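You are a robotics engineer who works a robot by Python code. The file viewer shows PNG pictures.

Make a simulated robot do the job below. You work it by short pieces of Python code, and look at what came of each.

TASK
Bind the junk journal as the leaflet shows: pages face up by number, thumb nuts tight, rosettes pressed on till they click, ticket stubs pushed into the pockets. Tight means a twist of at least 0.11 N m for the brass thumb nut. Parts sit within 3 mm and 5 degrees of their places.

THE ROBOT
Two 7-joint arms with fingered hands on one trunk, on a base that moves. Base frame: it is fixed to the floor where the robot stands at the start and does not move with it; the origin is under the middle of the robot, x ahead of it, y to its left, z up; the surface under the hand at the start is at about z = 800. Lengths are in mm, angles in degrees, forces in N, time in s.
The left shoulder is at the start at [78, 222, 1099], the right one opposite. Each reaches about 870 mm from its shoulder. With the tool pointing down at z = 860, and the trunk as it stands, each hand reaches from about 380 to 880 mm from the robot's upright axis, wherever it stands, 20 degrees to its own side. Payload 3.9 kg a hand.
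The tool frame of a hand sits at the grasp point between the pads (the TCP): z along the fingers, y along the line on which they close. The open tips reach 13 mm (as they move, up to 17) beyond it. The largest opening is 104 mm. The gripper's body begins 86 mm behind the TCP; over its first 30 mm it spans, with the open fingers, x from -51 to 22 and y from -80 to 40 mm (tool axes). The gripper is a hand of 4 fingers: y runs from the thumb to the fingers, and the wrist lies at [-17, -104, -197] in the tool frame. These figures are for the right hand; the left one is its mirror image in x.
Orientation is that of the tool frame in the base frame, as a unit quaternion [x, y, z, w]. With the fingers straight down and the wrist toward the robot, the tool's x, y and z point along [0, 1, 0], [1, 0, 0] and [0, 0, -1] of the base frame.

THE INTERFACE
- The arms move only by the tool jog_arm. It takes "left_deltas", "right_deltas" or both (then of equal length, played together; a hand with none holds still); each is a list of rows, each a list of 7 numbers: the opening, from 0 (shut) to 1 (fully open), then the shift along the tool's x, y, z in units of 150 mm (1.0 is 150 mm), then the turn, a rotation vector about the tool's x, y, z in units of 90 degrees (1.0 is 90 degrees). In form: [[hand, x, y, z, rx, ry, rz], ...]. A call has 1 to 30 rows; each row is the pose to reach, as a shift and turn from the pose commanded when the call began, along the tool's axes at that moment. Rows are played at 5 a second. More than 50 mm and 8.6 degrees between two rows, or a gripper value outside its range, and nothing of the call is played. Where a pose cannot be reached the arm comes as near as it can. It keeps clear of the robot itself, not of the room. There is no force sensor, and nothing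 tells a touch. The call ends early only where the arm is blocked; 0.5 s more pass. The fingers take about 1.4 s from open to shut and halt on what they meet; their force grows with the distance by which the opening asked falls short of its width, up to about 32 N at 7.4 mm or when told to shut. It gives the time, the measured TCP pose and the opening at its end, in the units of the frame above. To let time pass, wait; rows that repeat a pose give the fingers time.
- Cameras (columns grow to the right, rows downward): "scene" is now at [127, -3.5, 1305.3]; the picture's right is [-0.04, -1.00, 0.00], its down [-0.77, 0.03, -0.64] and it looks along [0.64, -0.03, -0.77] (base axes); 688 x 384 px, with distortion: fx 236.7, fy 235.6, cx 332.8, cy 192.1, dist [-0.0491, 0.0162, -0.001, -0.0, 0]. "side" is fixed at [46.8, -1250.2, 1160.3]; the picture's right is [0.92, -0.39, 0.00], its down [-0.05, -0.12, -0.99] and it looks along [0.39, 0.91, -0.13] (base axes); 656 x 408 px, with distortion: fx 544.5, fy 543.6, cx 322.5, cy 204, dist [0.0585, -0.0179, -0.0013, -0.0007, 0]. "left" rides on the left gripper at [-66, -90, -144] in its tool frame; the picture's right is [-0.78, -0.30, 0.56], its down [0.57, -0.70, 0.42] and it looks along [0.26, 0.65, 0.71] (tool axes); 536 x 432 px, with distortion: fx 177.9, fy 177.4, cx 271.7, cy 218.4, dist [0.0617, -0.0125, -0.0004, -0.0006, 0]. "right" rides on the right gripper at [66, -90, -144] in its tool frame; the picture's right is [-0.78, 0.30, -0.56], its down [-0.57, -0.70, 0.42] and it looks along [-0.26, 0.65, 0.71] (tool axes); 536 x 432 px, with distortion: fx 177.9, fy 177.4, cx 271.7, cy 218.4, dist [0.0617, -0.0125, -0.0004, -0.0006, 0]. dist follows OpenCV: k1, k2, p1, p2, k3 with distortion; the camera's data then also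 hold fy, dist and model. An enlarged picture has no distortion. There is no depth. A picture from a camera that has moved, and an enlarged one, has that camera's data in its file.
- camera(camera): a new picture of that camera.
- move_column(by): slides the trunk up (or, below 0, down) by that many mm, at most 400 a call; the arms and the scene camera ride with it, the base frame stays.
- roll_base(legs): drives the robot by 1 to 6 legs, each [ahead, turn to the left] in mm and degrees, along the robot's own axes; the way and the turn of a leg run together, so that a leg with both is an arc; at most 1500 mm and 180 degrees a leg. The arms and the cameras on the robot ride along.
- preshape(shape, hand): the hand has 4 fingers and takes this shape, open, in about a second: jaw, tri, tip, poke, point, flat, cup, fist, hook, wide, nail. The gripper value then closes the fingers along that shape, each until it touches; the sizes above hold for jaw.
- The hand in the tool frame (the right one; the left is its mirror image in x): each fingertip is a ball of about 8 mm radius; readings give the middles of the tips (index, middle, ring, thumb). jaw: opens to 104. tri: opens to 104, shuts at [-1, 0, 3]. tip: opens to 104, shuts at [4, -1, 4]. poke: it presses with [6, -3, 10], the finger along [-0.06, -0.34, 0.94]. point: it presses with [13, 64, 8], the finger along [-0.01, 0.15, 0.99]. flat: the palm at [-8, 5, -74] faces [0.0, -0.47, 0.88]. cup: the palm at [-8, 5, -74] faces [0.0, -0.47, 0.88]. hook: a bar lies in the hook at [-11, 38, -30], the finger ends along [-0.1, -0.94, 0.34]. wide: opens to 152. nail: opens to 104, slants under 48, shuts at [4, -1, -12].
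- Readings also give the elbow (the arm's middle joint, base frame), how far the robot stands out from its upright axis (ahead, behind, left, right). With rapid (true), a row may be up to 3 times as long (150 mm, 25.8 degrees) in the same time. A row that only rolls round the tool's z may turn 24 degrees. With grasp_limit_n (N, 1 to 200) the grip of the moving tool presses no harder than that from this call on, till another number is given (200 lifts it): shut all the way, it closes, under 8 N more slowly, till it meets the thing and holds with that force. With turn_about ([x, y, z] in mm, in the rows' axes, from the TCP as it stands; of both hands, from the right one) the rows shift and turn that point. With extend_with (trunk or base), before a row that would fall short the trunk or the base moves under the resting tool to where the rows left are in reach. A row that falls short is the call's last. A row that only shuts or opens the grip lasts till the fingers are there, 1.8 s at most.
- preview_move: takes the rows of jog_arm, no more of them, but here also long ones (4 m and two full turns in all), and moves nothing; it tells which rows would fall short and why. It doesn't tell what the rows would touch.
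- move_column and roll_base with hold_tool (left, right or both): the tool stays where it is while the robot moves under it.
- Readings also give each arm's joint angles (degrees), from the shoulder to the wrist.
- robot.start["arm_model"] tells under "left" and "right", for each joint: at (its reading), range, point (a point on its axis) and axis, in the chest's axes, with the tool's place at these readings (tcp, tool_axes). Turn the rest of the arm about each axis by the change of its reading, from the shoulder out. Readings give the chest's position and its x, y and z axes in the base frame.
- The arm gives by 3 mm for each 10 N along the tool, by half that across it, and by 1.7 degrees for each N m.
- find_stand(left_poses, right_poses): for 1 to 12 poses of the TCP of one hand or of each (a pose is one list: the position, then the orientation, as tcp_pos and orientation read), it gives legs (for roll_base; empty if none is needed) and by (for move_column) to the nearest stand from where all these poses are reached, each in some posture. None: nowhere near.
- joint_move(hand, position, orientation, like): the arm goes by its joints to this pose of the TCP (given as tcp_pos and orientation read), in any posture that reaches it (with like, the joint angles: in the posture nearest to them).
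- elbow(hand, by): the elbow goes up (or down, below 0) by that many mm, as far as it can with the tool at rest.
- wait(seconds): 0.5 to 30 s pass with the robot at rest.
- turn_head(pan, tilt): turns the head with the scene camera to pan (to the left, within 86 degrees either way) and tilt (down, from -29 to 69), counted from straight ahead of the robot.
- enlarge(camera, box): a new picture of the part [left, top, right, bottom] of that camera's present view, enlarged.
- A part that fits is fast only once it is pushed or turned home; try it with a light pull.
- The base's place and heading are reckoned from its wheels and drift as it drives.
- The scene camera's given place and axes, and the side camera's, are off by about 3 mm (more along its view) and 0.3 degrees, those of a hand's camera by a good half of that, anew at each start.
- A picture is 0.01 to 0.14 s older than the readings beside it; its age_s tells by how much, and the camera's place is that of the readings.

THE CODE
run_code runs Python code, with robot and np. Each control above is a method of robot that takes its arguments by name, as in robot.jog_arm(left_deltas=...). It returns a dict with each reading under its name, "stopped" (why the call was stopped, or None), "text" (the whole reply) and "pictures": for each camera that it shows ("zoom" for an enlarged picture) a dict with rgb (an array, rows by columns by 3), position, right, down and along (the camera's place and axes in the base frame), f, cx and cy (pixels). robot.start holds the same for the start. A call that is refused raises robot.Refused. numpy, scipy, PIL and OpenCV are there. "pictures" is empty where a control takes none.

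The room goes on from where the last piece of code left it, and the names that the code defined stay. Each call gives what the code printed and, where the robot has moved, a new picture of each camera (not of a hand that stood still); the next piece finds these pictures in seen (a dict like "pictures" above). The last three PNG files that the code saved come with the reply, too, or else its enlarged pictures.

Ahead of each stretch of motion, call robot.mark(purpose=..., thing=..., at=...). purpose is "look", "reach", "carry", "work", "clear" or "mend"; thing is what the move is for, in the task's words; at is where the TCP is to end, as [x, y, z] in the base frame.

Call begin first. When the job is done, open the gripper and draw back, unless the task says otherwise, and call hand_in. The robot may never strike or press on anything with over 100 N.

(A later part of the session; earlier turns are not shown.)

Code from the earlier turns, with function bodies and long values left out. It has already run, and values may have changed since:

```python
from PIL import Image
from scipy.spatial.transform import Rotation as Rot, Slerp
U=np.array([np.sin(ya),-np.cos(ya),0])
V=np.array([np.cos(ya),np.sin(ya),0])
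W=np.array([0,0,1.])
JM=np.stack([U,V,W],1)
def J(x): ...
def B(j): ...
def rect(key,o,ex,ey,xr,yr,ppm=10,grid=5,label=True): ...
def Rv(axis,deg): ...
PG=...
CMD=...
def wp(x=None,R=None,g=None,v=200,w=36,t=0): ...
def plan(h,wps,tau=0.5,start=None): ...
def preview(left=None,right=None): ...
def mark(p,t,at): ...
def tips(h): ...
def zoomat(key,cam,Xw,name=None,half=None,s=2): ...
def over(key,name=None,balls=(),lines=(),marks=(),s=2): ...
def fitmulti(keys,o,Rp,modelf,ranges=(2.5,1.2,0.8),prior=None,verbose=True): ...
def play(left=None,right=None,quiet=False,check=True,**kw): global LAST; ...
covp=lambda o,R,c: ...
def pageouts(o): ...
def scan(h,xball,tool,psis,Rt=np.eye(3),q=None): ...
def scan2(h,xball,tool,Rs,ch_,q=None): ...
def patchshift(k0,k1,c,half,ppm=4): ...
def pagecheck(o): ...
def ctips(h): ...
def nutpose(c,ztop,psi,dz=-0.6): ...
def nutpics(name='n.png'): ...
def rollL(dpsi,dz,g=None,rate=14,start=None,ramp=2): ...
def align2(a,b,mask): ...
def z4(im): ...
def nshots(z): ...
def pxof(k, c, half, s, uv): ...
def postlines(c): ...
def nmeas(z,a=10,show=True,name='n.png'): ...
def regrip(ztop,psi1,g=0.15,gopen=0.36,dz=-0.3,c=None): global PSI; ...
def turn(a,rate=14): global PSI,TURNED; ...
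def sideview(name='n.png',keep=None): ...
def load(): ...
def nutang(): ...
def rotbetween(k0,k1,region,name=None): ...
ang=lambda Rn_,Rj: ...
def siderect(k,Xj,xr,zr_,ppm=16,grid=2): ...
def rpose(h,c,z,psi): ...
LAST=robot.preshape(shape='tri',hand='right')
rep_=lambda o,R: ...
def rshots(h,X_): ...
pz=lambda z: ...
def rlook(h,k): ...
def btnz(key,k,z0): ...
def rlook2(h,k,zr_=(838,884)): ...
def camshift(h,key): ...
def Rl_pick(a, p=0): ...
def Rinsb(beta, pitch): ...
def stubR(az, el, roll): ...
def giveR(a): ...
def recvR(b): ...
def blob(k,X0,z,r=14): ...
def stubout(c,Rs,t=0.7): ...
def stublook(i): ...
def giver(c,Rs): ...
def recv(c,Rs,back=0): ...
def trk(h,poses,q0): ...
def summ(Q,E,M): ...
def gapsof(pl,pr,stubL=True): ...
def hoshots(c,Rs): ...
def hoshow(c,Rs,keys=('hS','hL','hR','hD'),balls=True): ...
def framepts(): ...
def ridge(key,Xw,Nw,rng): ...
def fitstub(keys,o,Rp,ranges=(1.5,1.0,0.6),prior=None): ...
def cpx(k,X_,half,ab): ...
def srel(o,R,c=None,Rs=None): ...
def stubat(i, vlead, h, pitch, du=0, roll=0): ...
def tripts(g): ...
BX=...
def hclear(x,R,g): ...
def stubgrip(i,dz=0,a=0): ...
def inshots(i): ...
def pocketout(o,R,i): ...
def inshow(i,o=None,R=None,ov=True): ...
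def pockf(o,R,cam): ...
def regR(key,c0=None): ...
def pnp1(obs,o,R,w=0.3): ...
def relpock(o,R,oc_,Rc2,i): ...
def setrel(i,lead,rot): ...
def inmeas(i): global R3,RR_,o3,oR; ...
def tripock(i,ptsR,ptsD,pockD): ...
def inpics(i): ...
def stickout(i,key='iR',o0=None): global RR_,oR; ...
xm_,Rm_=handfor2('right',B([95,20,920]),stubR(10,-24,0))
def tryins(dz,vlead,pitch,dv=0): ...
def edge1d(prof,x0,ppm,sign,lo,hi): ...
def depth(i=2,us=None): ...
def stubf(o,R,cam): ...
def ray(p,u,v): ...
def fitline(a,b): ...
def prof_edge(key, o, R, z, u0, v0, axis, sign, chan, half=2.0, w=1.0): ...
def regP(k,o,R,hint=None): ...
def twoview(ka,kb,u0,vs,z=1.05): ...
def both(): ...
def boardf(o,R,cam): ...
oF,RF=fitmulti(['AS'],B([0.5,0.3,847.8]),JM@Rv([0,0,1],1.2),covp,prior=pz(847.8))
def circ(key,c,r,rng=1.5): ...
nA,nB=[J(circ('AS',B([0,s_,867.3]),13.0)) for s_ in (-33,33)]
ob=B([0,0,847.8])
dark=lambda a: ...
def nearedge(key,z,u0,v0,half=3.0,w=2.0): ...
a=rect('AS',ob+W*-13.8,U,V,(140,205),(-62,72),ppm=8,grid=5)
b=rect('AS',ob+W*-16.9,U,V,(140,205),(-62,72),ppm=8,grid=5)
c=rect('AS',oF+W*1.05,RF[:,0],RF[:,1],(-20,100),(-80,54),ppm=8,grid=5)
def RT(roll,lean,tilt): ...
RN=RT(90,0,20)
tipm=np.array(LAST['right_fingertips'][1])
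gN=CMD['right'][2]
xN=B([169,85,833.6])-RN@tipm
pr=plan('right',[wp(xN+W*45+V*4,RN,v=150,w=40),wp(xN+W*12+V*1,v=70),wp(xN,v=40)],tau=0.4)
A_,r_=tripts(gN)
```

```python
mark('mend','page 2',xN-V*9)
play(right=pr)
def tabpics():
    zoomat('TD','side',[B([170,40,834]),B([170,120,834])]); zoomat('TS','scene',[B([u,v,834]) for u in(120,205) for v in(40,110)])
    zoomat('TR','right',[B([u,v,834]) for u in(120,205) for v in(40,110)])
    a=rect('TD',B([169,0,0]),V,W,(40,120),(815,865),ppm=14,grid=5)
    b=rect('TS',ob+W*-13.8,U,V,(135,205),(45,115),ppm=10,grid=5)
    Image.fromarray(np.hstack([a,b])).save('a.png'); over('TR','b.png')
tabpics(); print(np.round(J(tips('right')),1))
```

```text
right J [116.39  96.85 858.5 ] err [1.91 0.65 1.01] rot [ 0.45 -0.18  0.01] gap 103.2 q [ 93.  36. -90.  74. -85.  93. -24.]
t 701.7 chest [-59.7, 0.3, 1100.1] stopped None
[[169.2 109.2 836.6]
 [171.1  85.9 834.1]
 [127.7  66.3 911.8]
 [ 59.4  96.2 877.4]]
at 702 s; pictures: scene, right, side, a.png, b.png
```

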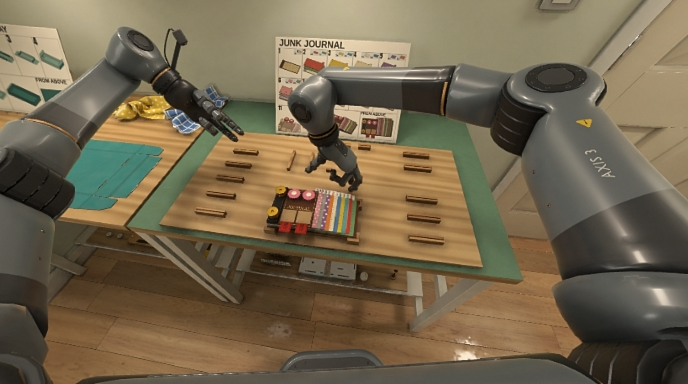

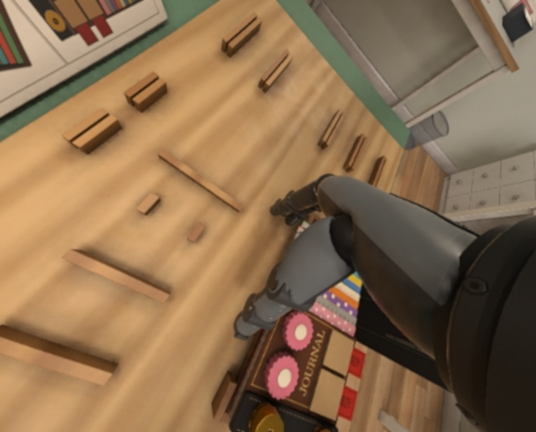

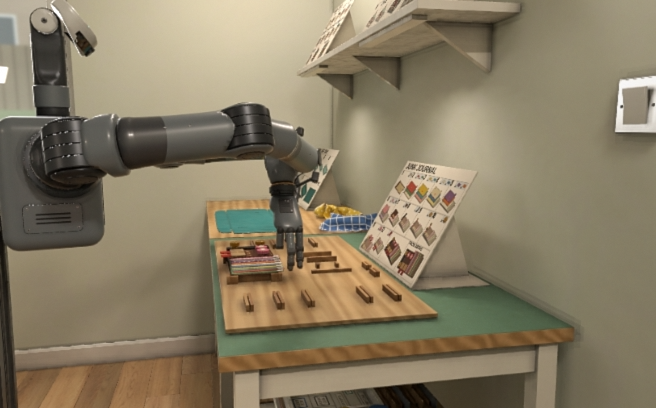

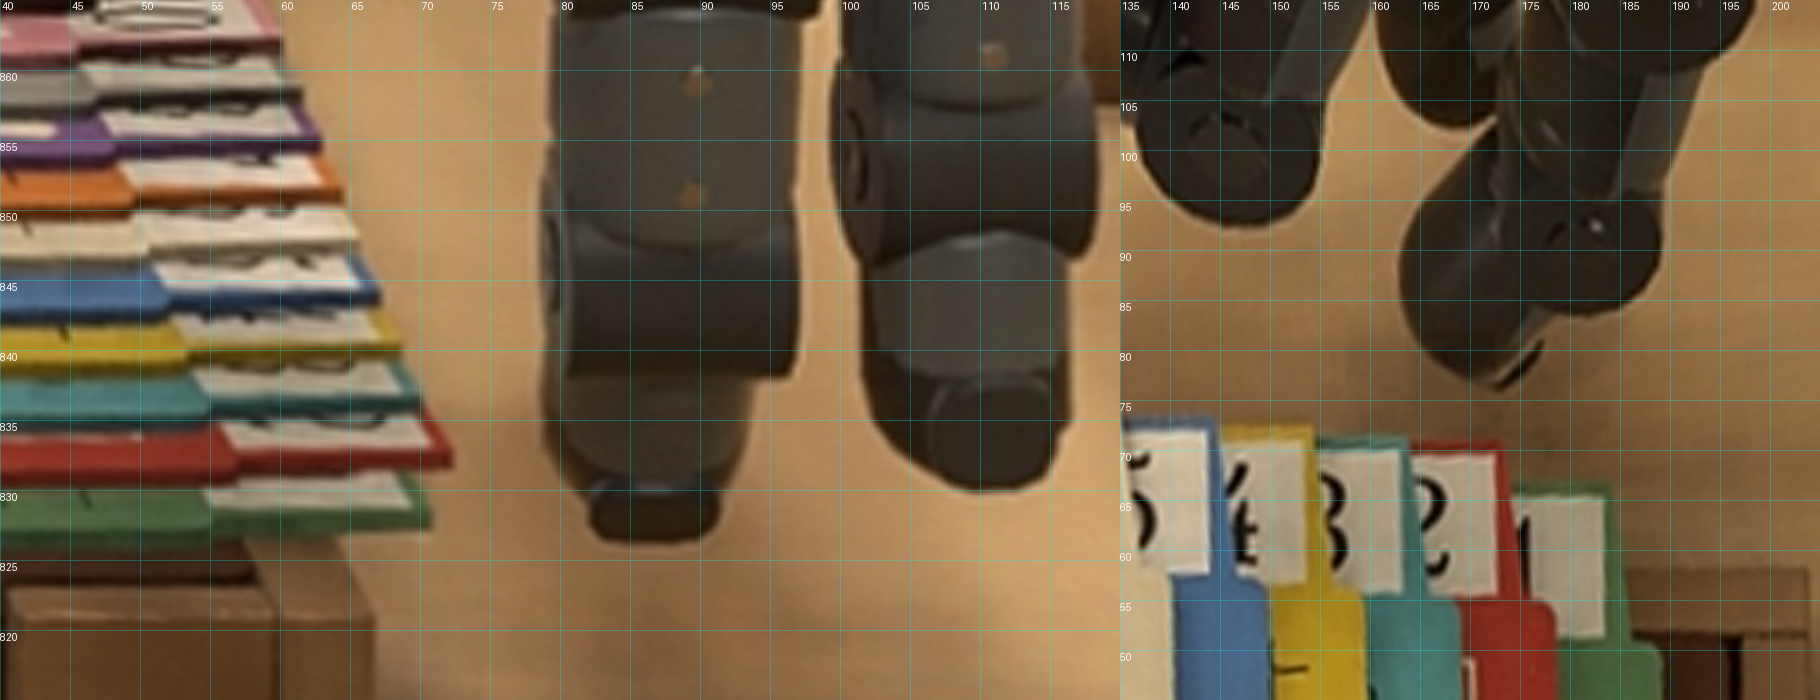

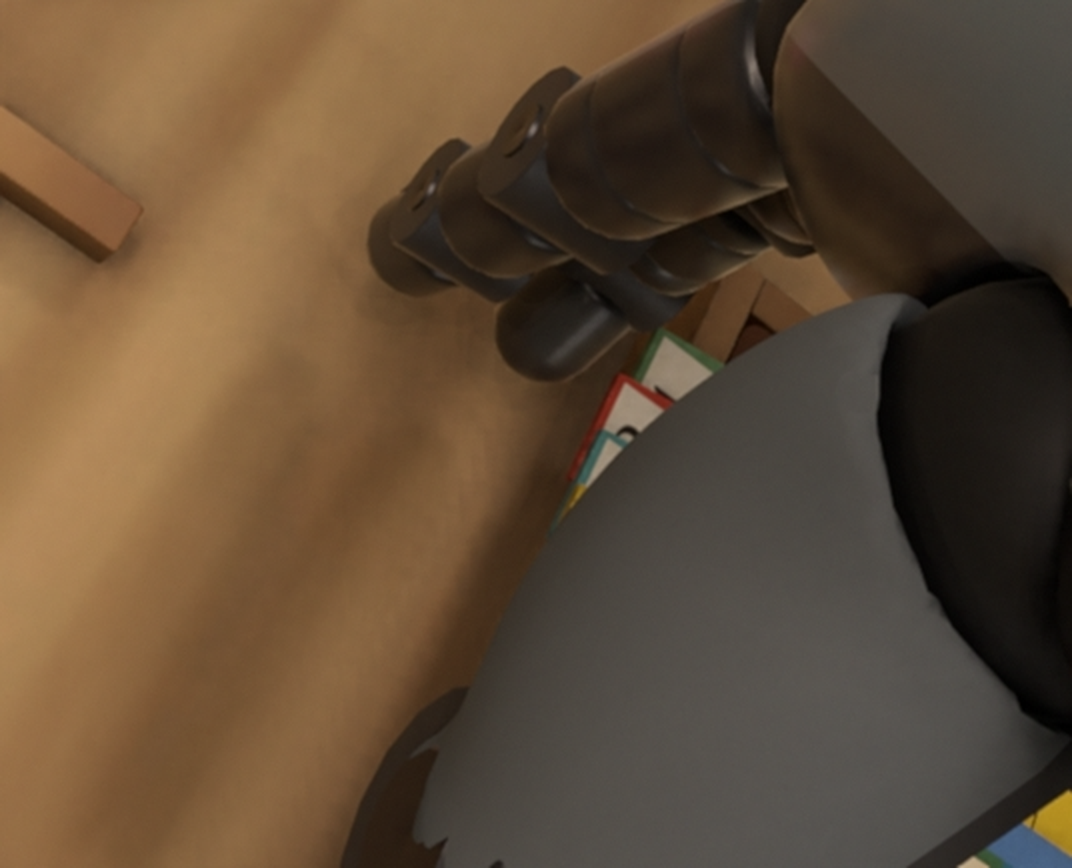

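```python
xN1=xN-V*4.5-W*1.8-U*1.0; xN2=xN1-V*5.8
mark('mend','page 2',xN2)
play(right=plan('right',[wp(xN1,v=14),wp(xN2,v=6)],tau=0.2))
tabpics(); print(np.round(J(tips('right')),1)); depth(1); depth(2)
```

```text
right J [115.21  85.94 856.6 ] err [1.73 0.04 0.91] rot [ 0.57 -0.28 -0.02] gap 103.2 q [ 93.  36. -90.  76. -85.  93. -22.]
t 703.5 chest [-59.6, 0.3, 1100.1] stopped None
[[168.1  98.3 834.8]
 [170.   75.  832.3]
 [126.4  55.3 909.9]
 [ 58.2  85.3 875.4]]
mouth -48.54 back -14.54 end -73.99  out 25.38
mouth -49.31 back -15.34 end -74.80  out 25.40
at 704 s; pictures: scene, right, side, a.png, b.png
```

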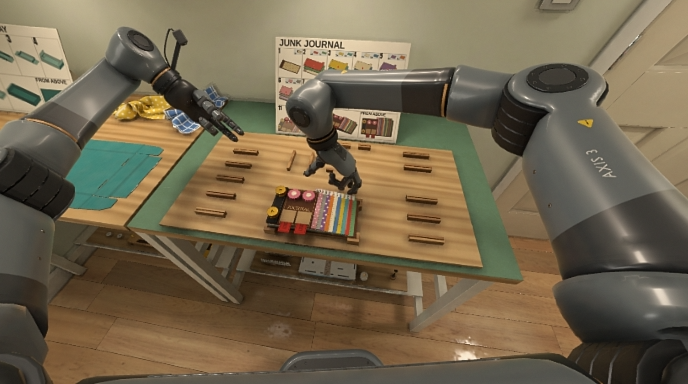

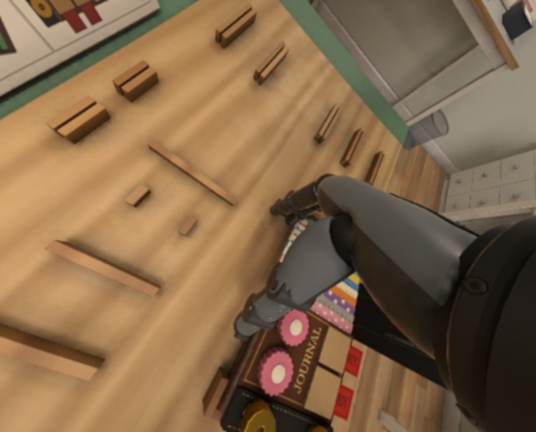

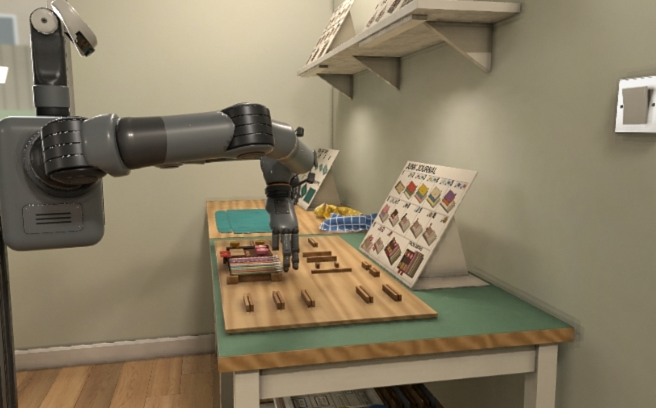

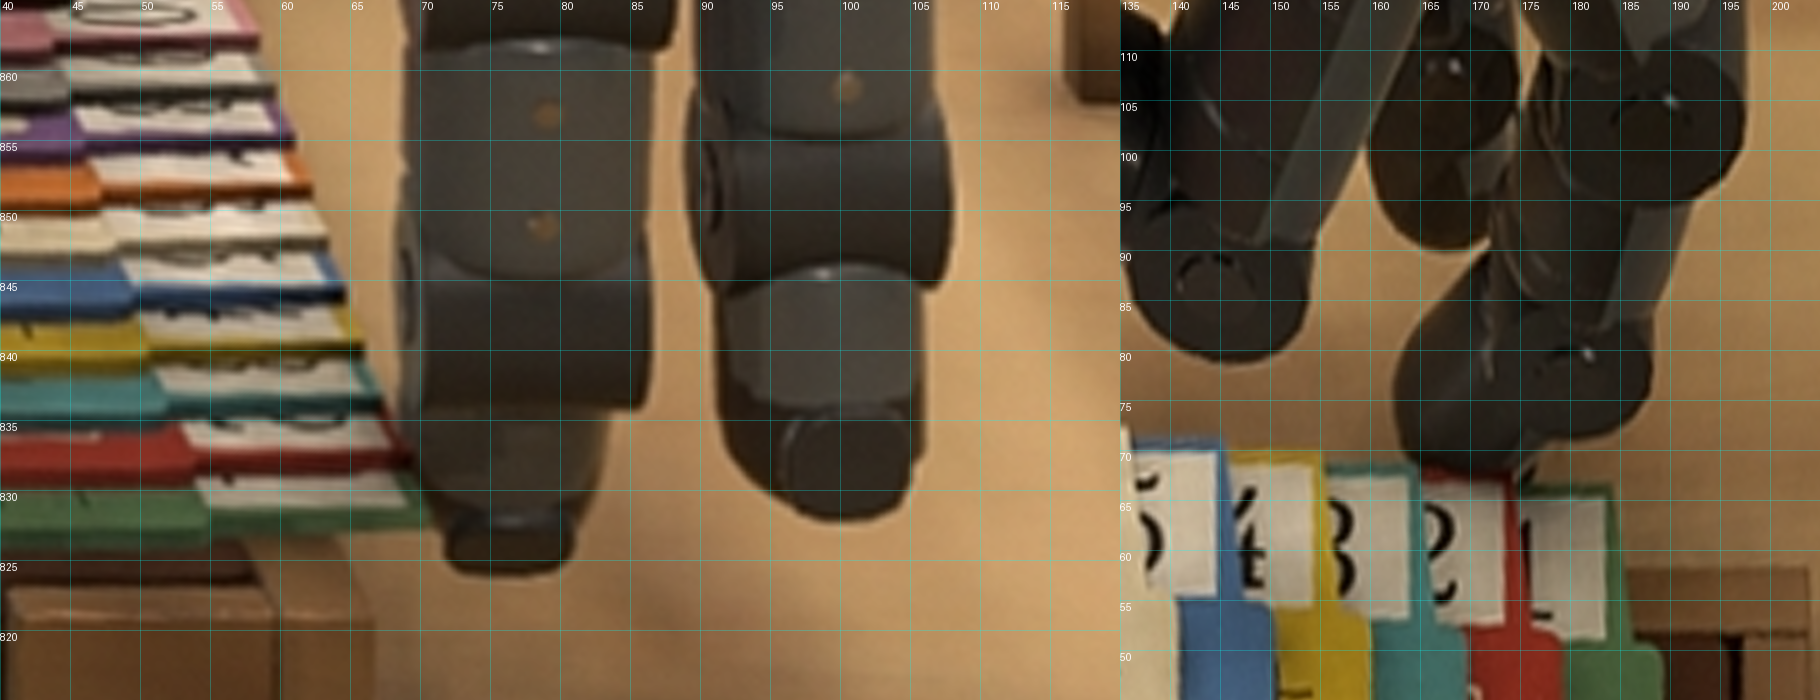

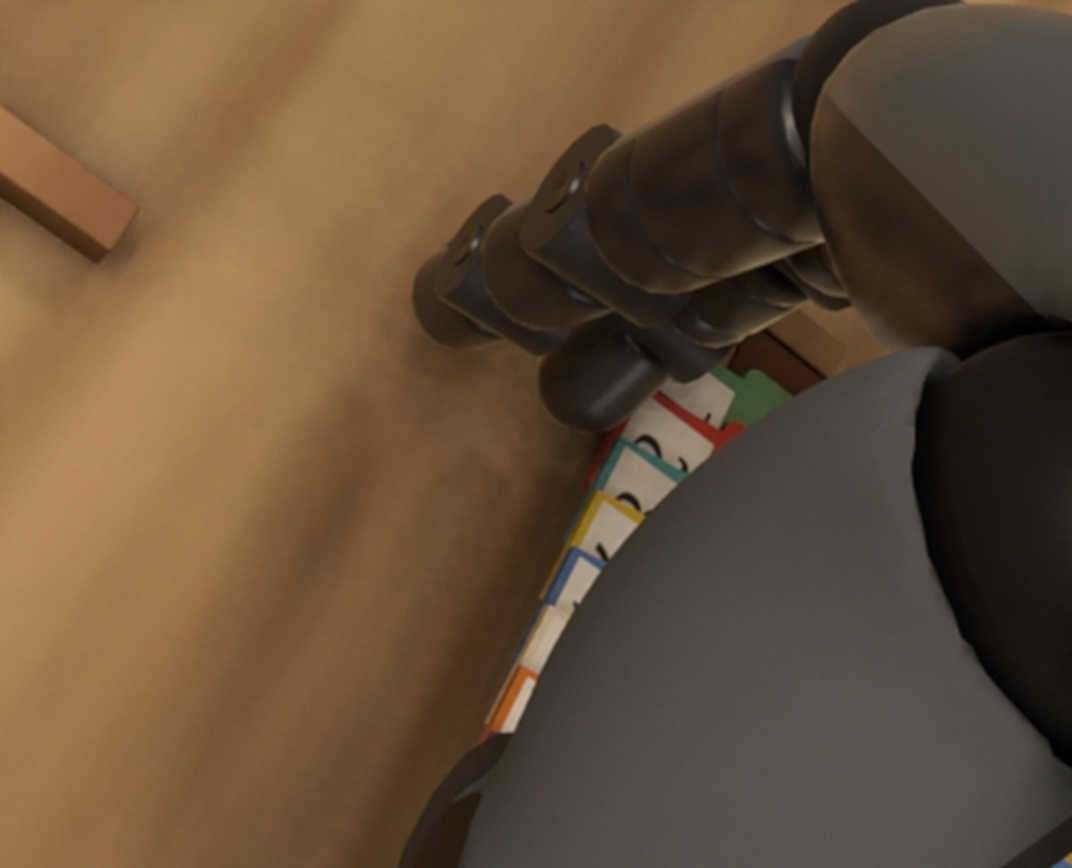

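```python
xend=xN2+V*14+W*150+U*90
pr=plan('right',[wp(xN2+V*9+W*2,v=30),wp(xN2+V*13+W*45+U*8,v=110),wp(xend,v=170)],tau=0.3)
print([min(hclear(*p).values()) for p in pr]); print(summ(*trk('right',pr,LAST['right_joint angles'])))
mark('clear','junk journal',xend)
play(right=pr)
depth(1); depth(2)
zoomat('AS','scene',[B([u,v,z]) for u in(-20,205) for v in(-80,75) for z in (820,865)],'b.png')
zoomat('AD','side',[B([0,-80,868]),B([200,70,828]),B([200,-60,812])],'c.png',s=3)
oF,RF=fitmulti(['AS'],B([0.5,0,847.8]),JM@Rv([0,0,1],0.3),covp,prior=pz(847.8)); print('cover',end=' '); rep_(oF,RF)
print([round(nearedge('AS',-16.8+1.5*n,PG[n]['L']-18.2,-51.8,half=2.2),1) for n in range(1,11)],'board',[round(nearedge('AS',-16.9,u,-55,half=2),1) for u in (130,160,170)])
print('nuts',[np.round(J(circ('AS',B([0,s_,867.3]),13.0)),1) for s_ in (-33,33)])
```

```text
[12.9, 14.1, 23.4, 31.2, 44.8, 64.4, 89.4, 116.9, 141.4, 149.4]
err 0.0 marg 16 minq6 91 maxstep 4 end [113, 55, -100, 85, -70, 98, -33]
right J [ 204.55   99.52 1007.8 ] err [ 1.07 -0.38  2.11] rot [ 0.45 -0.18  0.01] gap 103.2 q [102.  56. -85.  85. -79. 105. -31.]
t 706.0 chest [-59.1, -0.9, 1102.2] stopped None
mouth -48.60 back -14.66 end -74.05  out 25.35
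mouth -49.46 back -15.51 end -74.91  out 25.35
 fit [('AS', 101, 0.12)]
cover [  0.07   0.07 847.8 ] [-0.02 -0.    0.02]
[-51.8, -51.8, -52.5, -52.6, -52.7, -52.8, -52.6, -52.6, -52.8, -52.8] board [-55.2, -55.2, -55.4]
nuts [array([ -0. , -33.5, 867.3]), array([ -0.1,  32. , 867.3])]
at 706 s; pictures: scene, right, side, b.png, c.png
```

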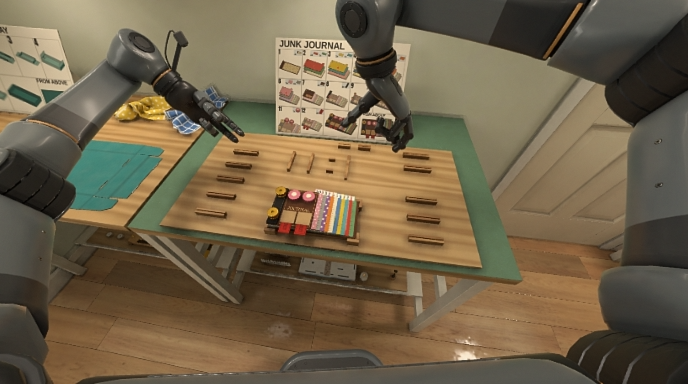

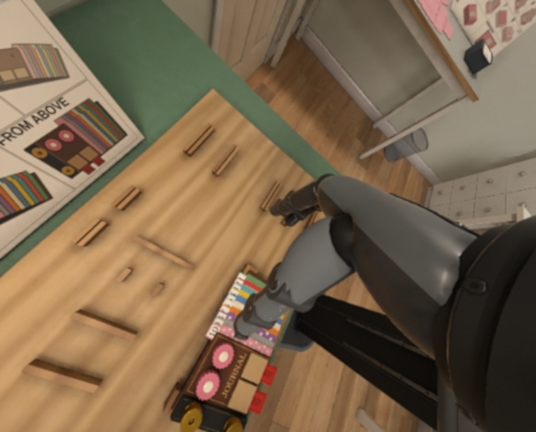

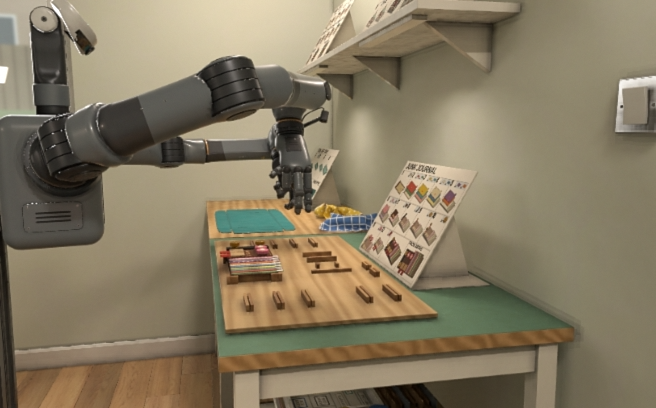

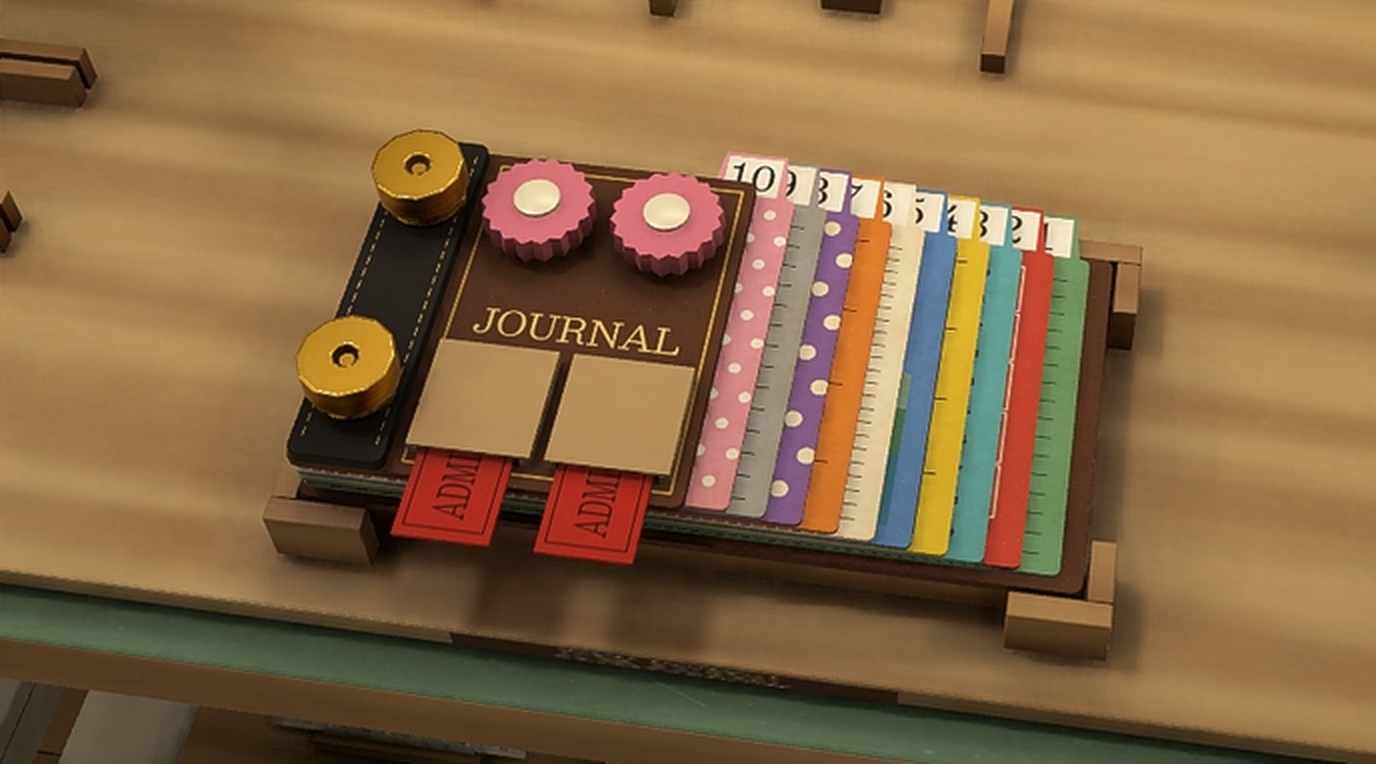

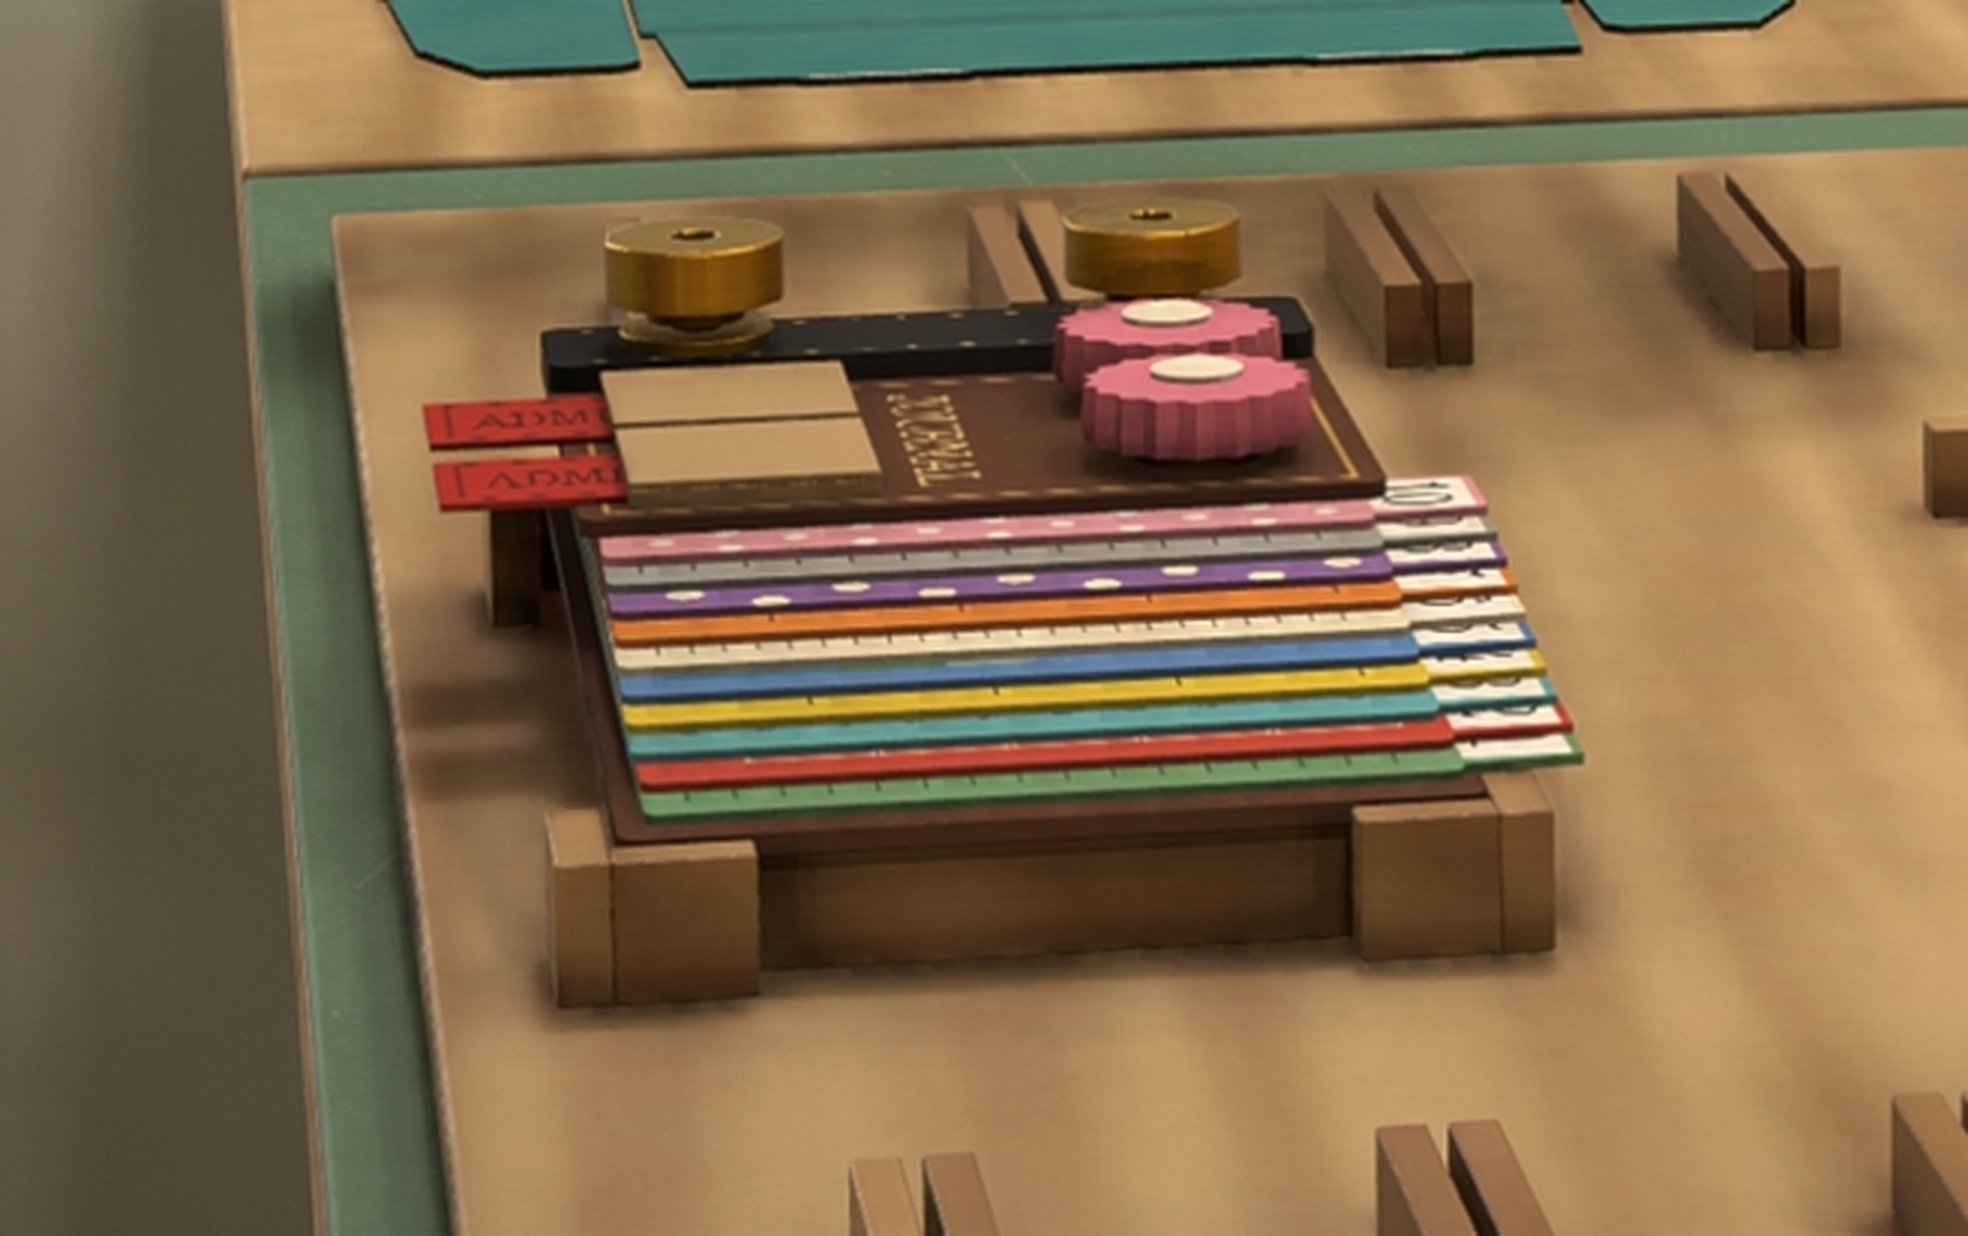

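Request:
hand_in()

```text
Handed in.
```

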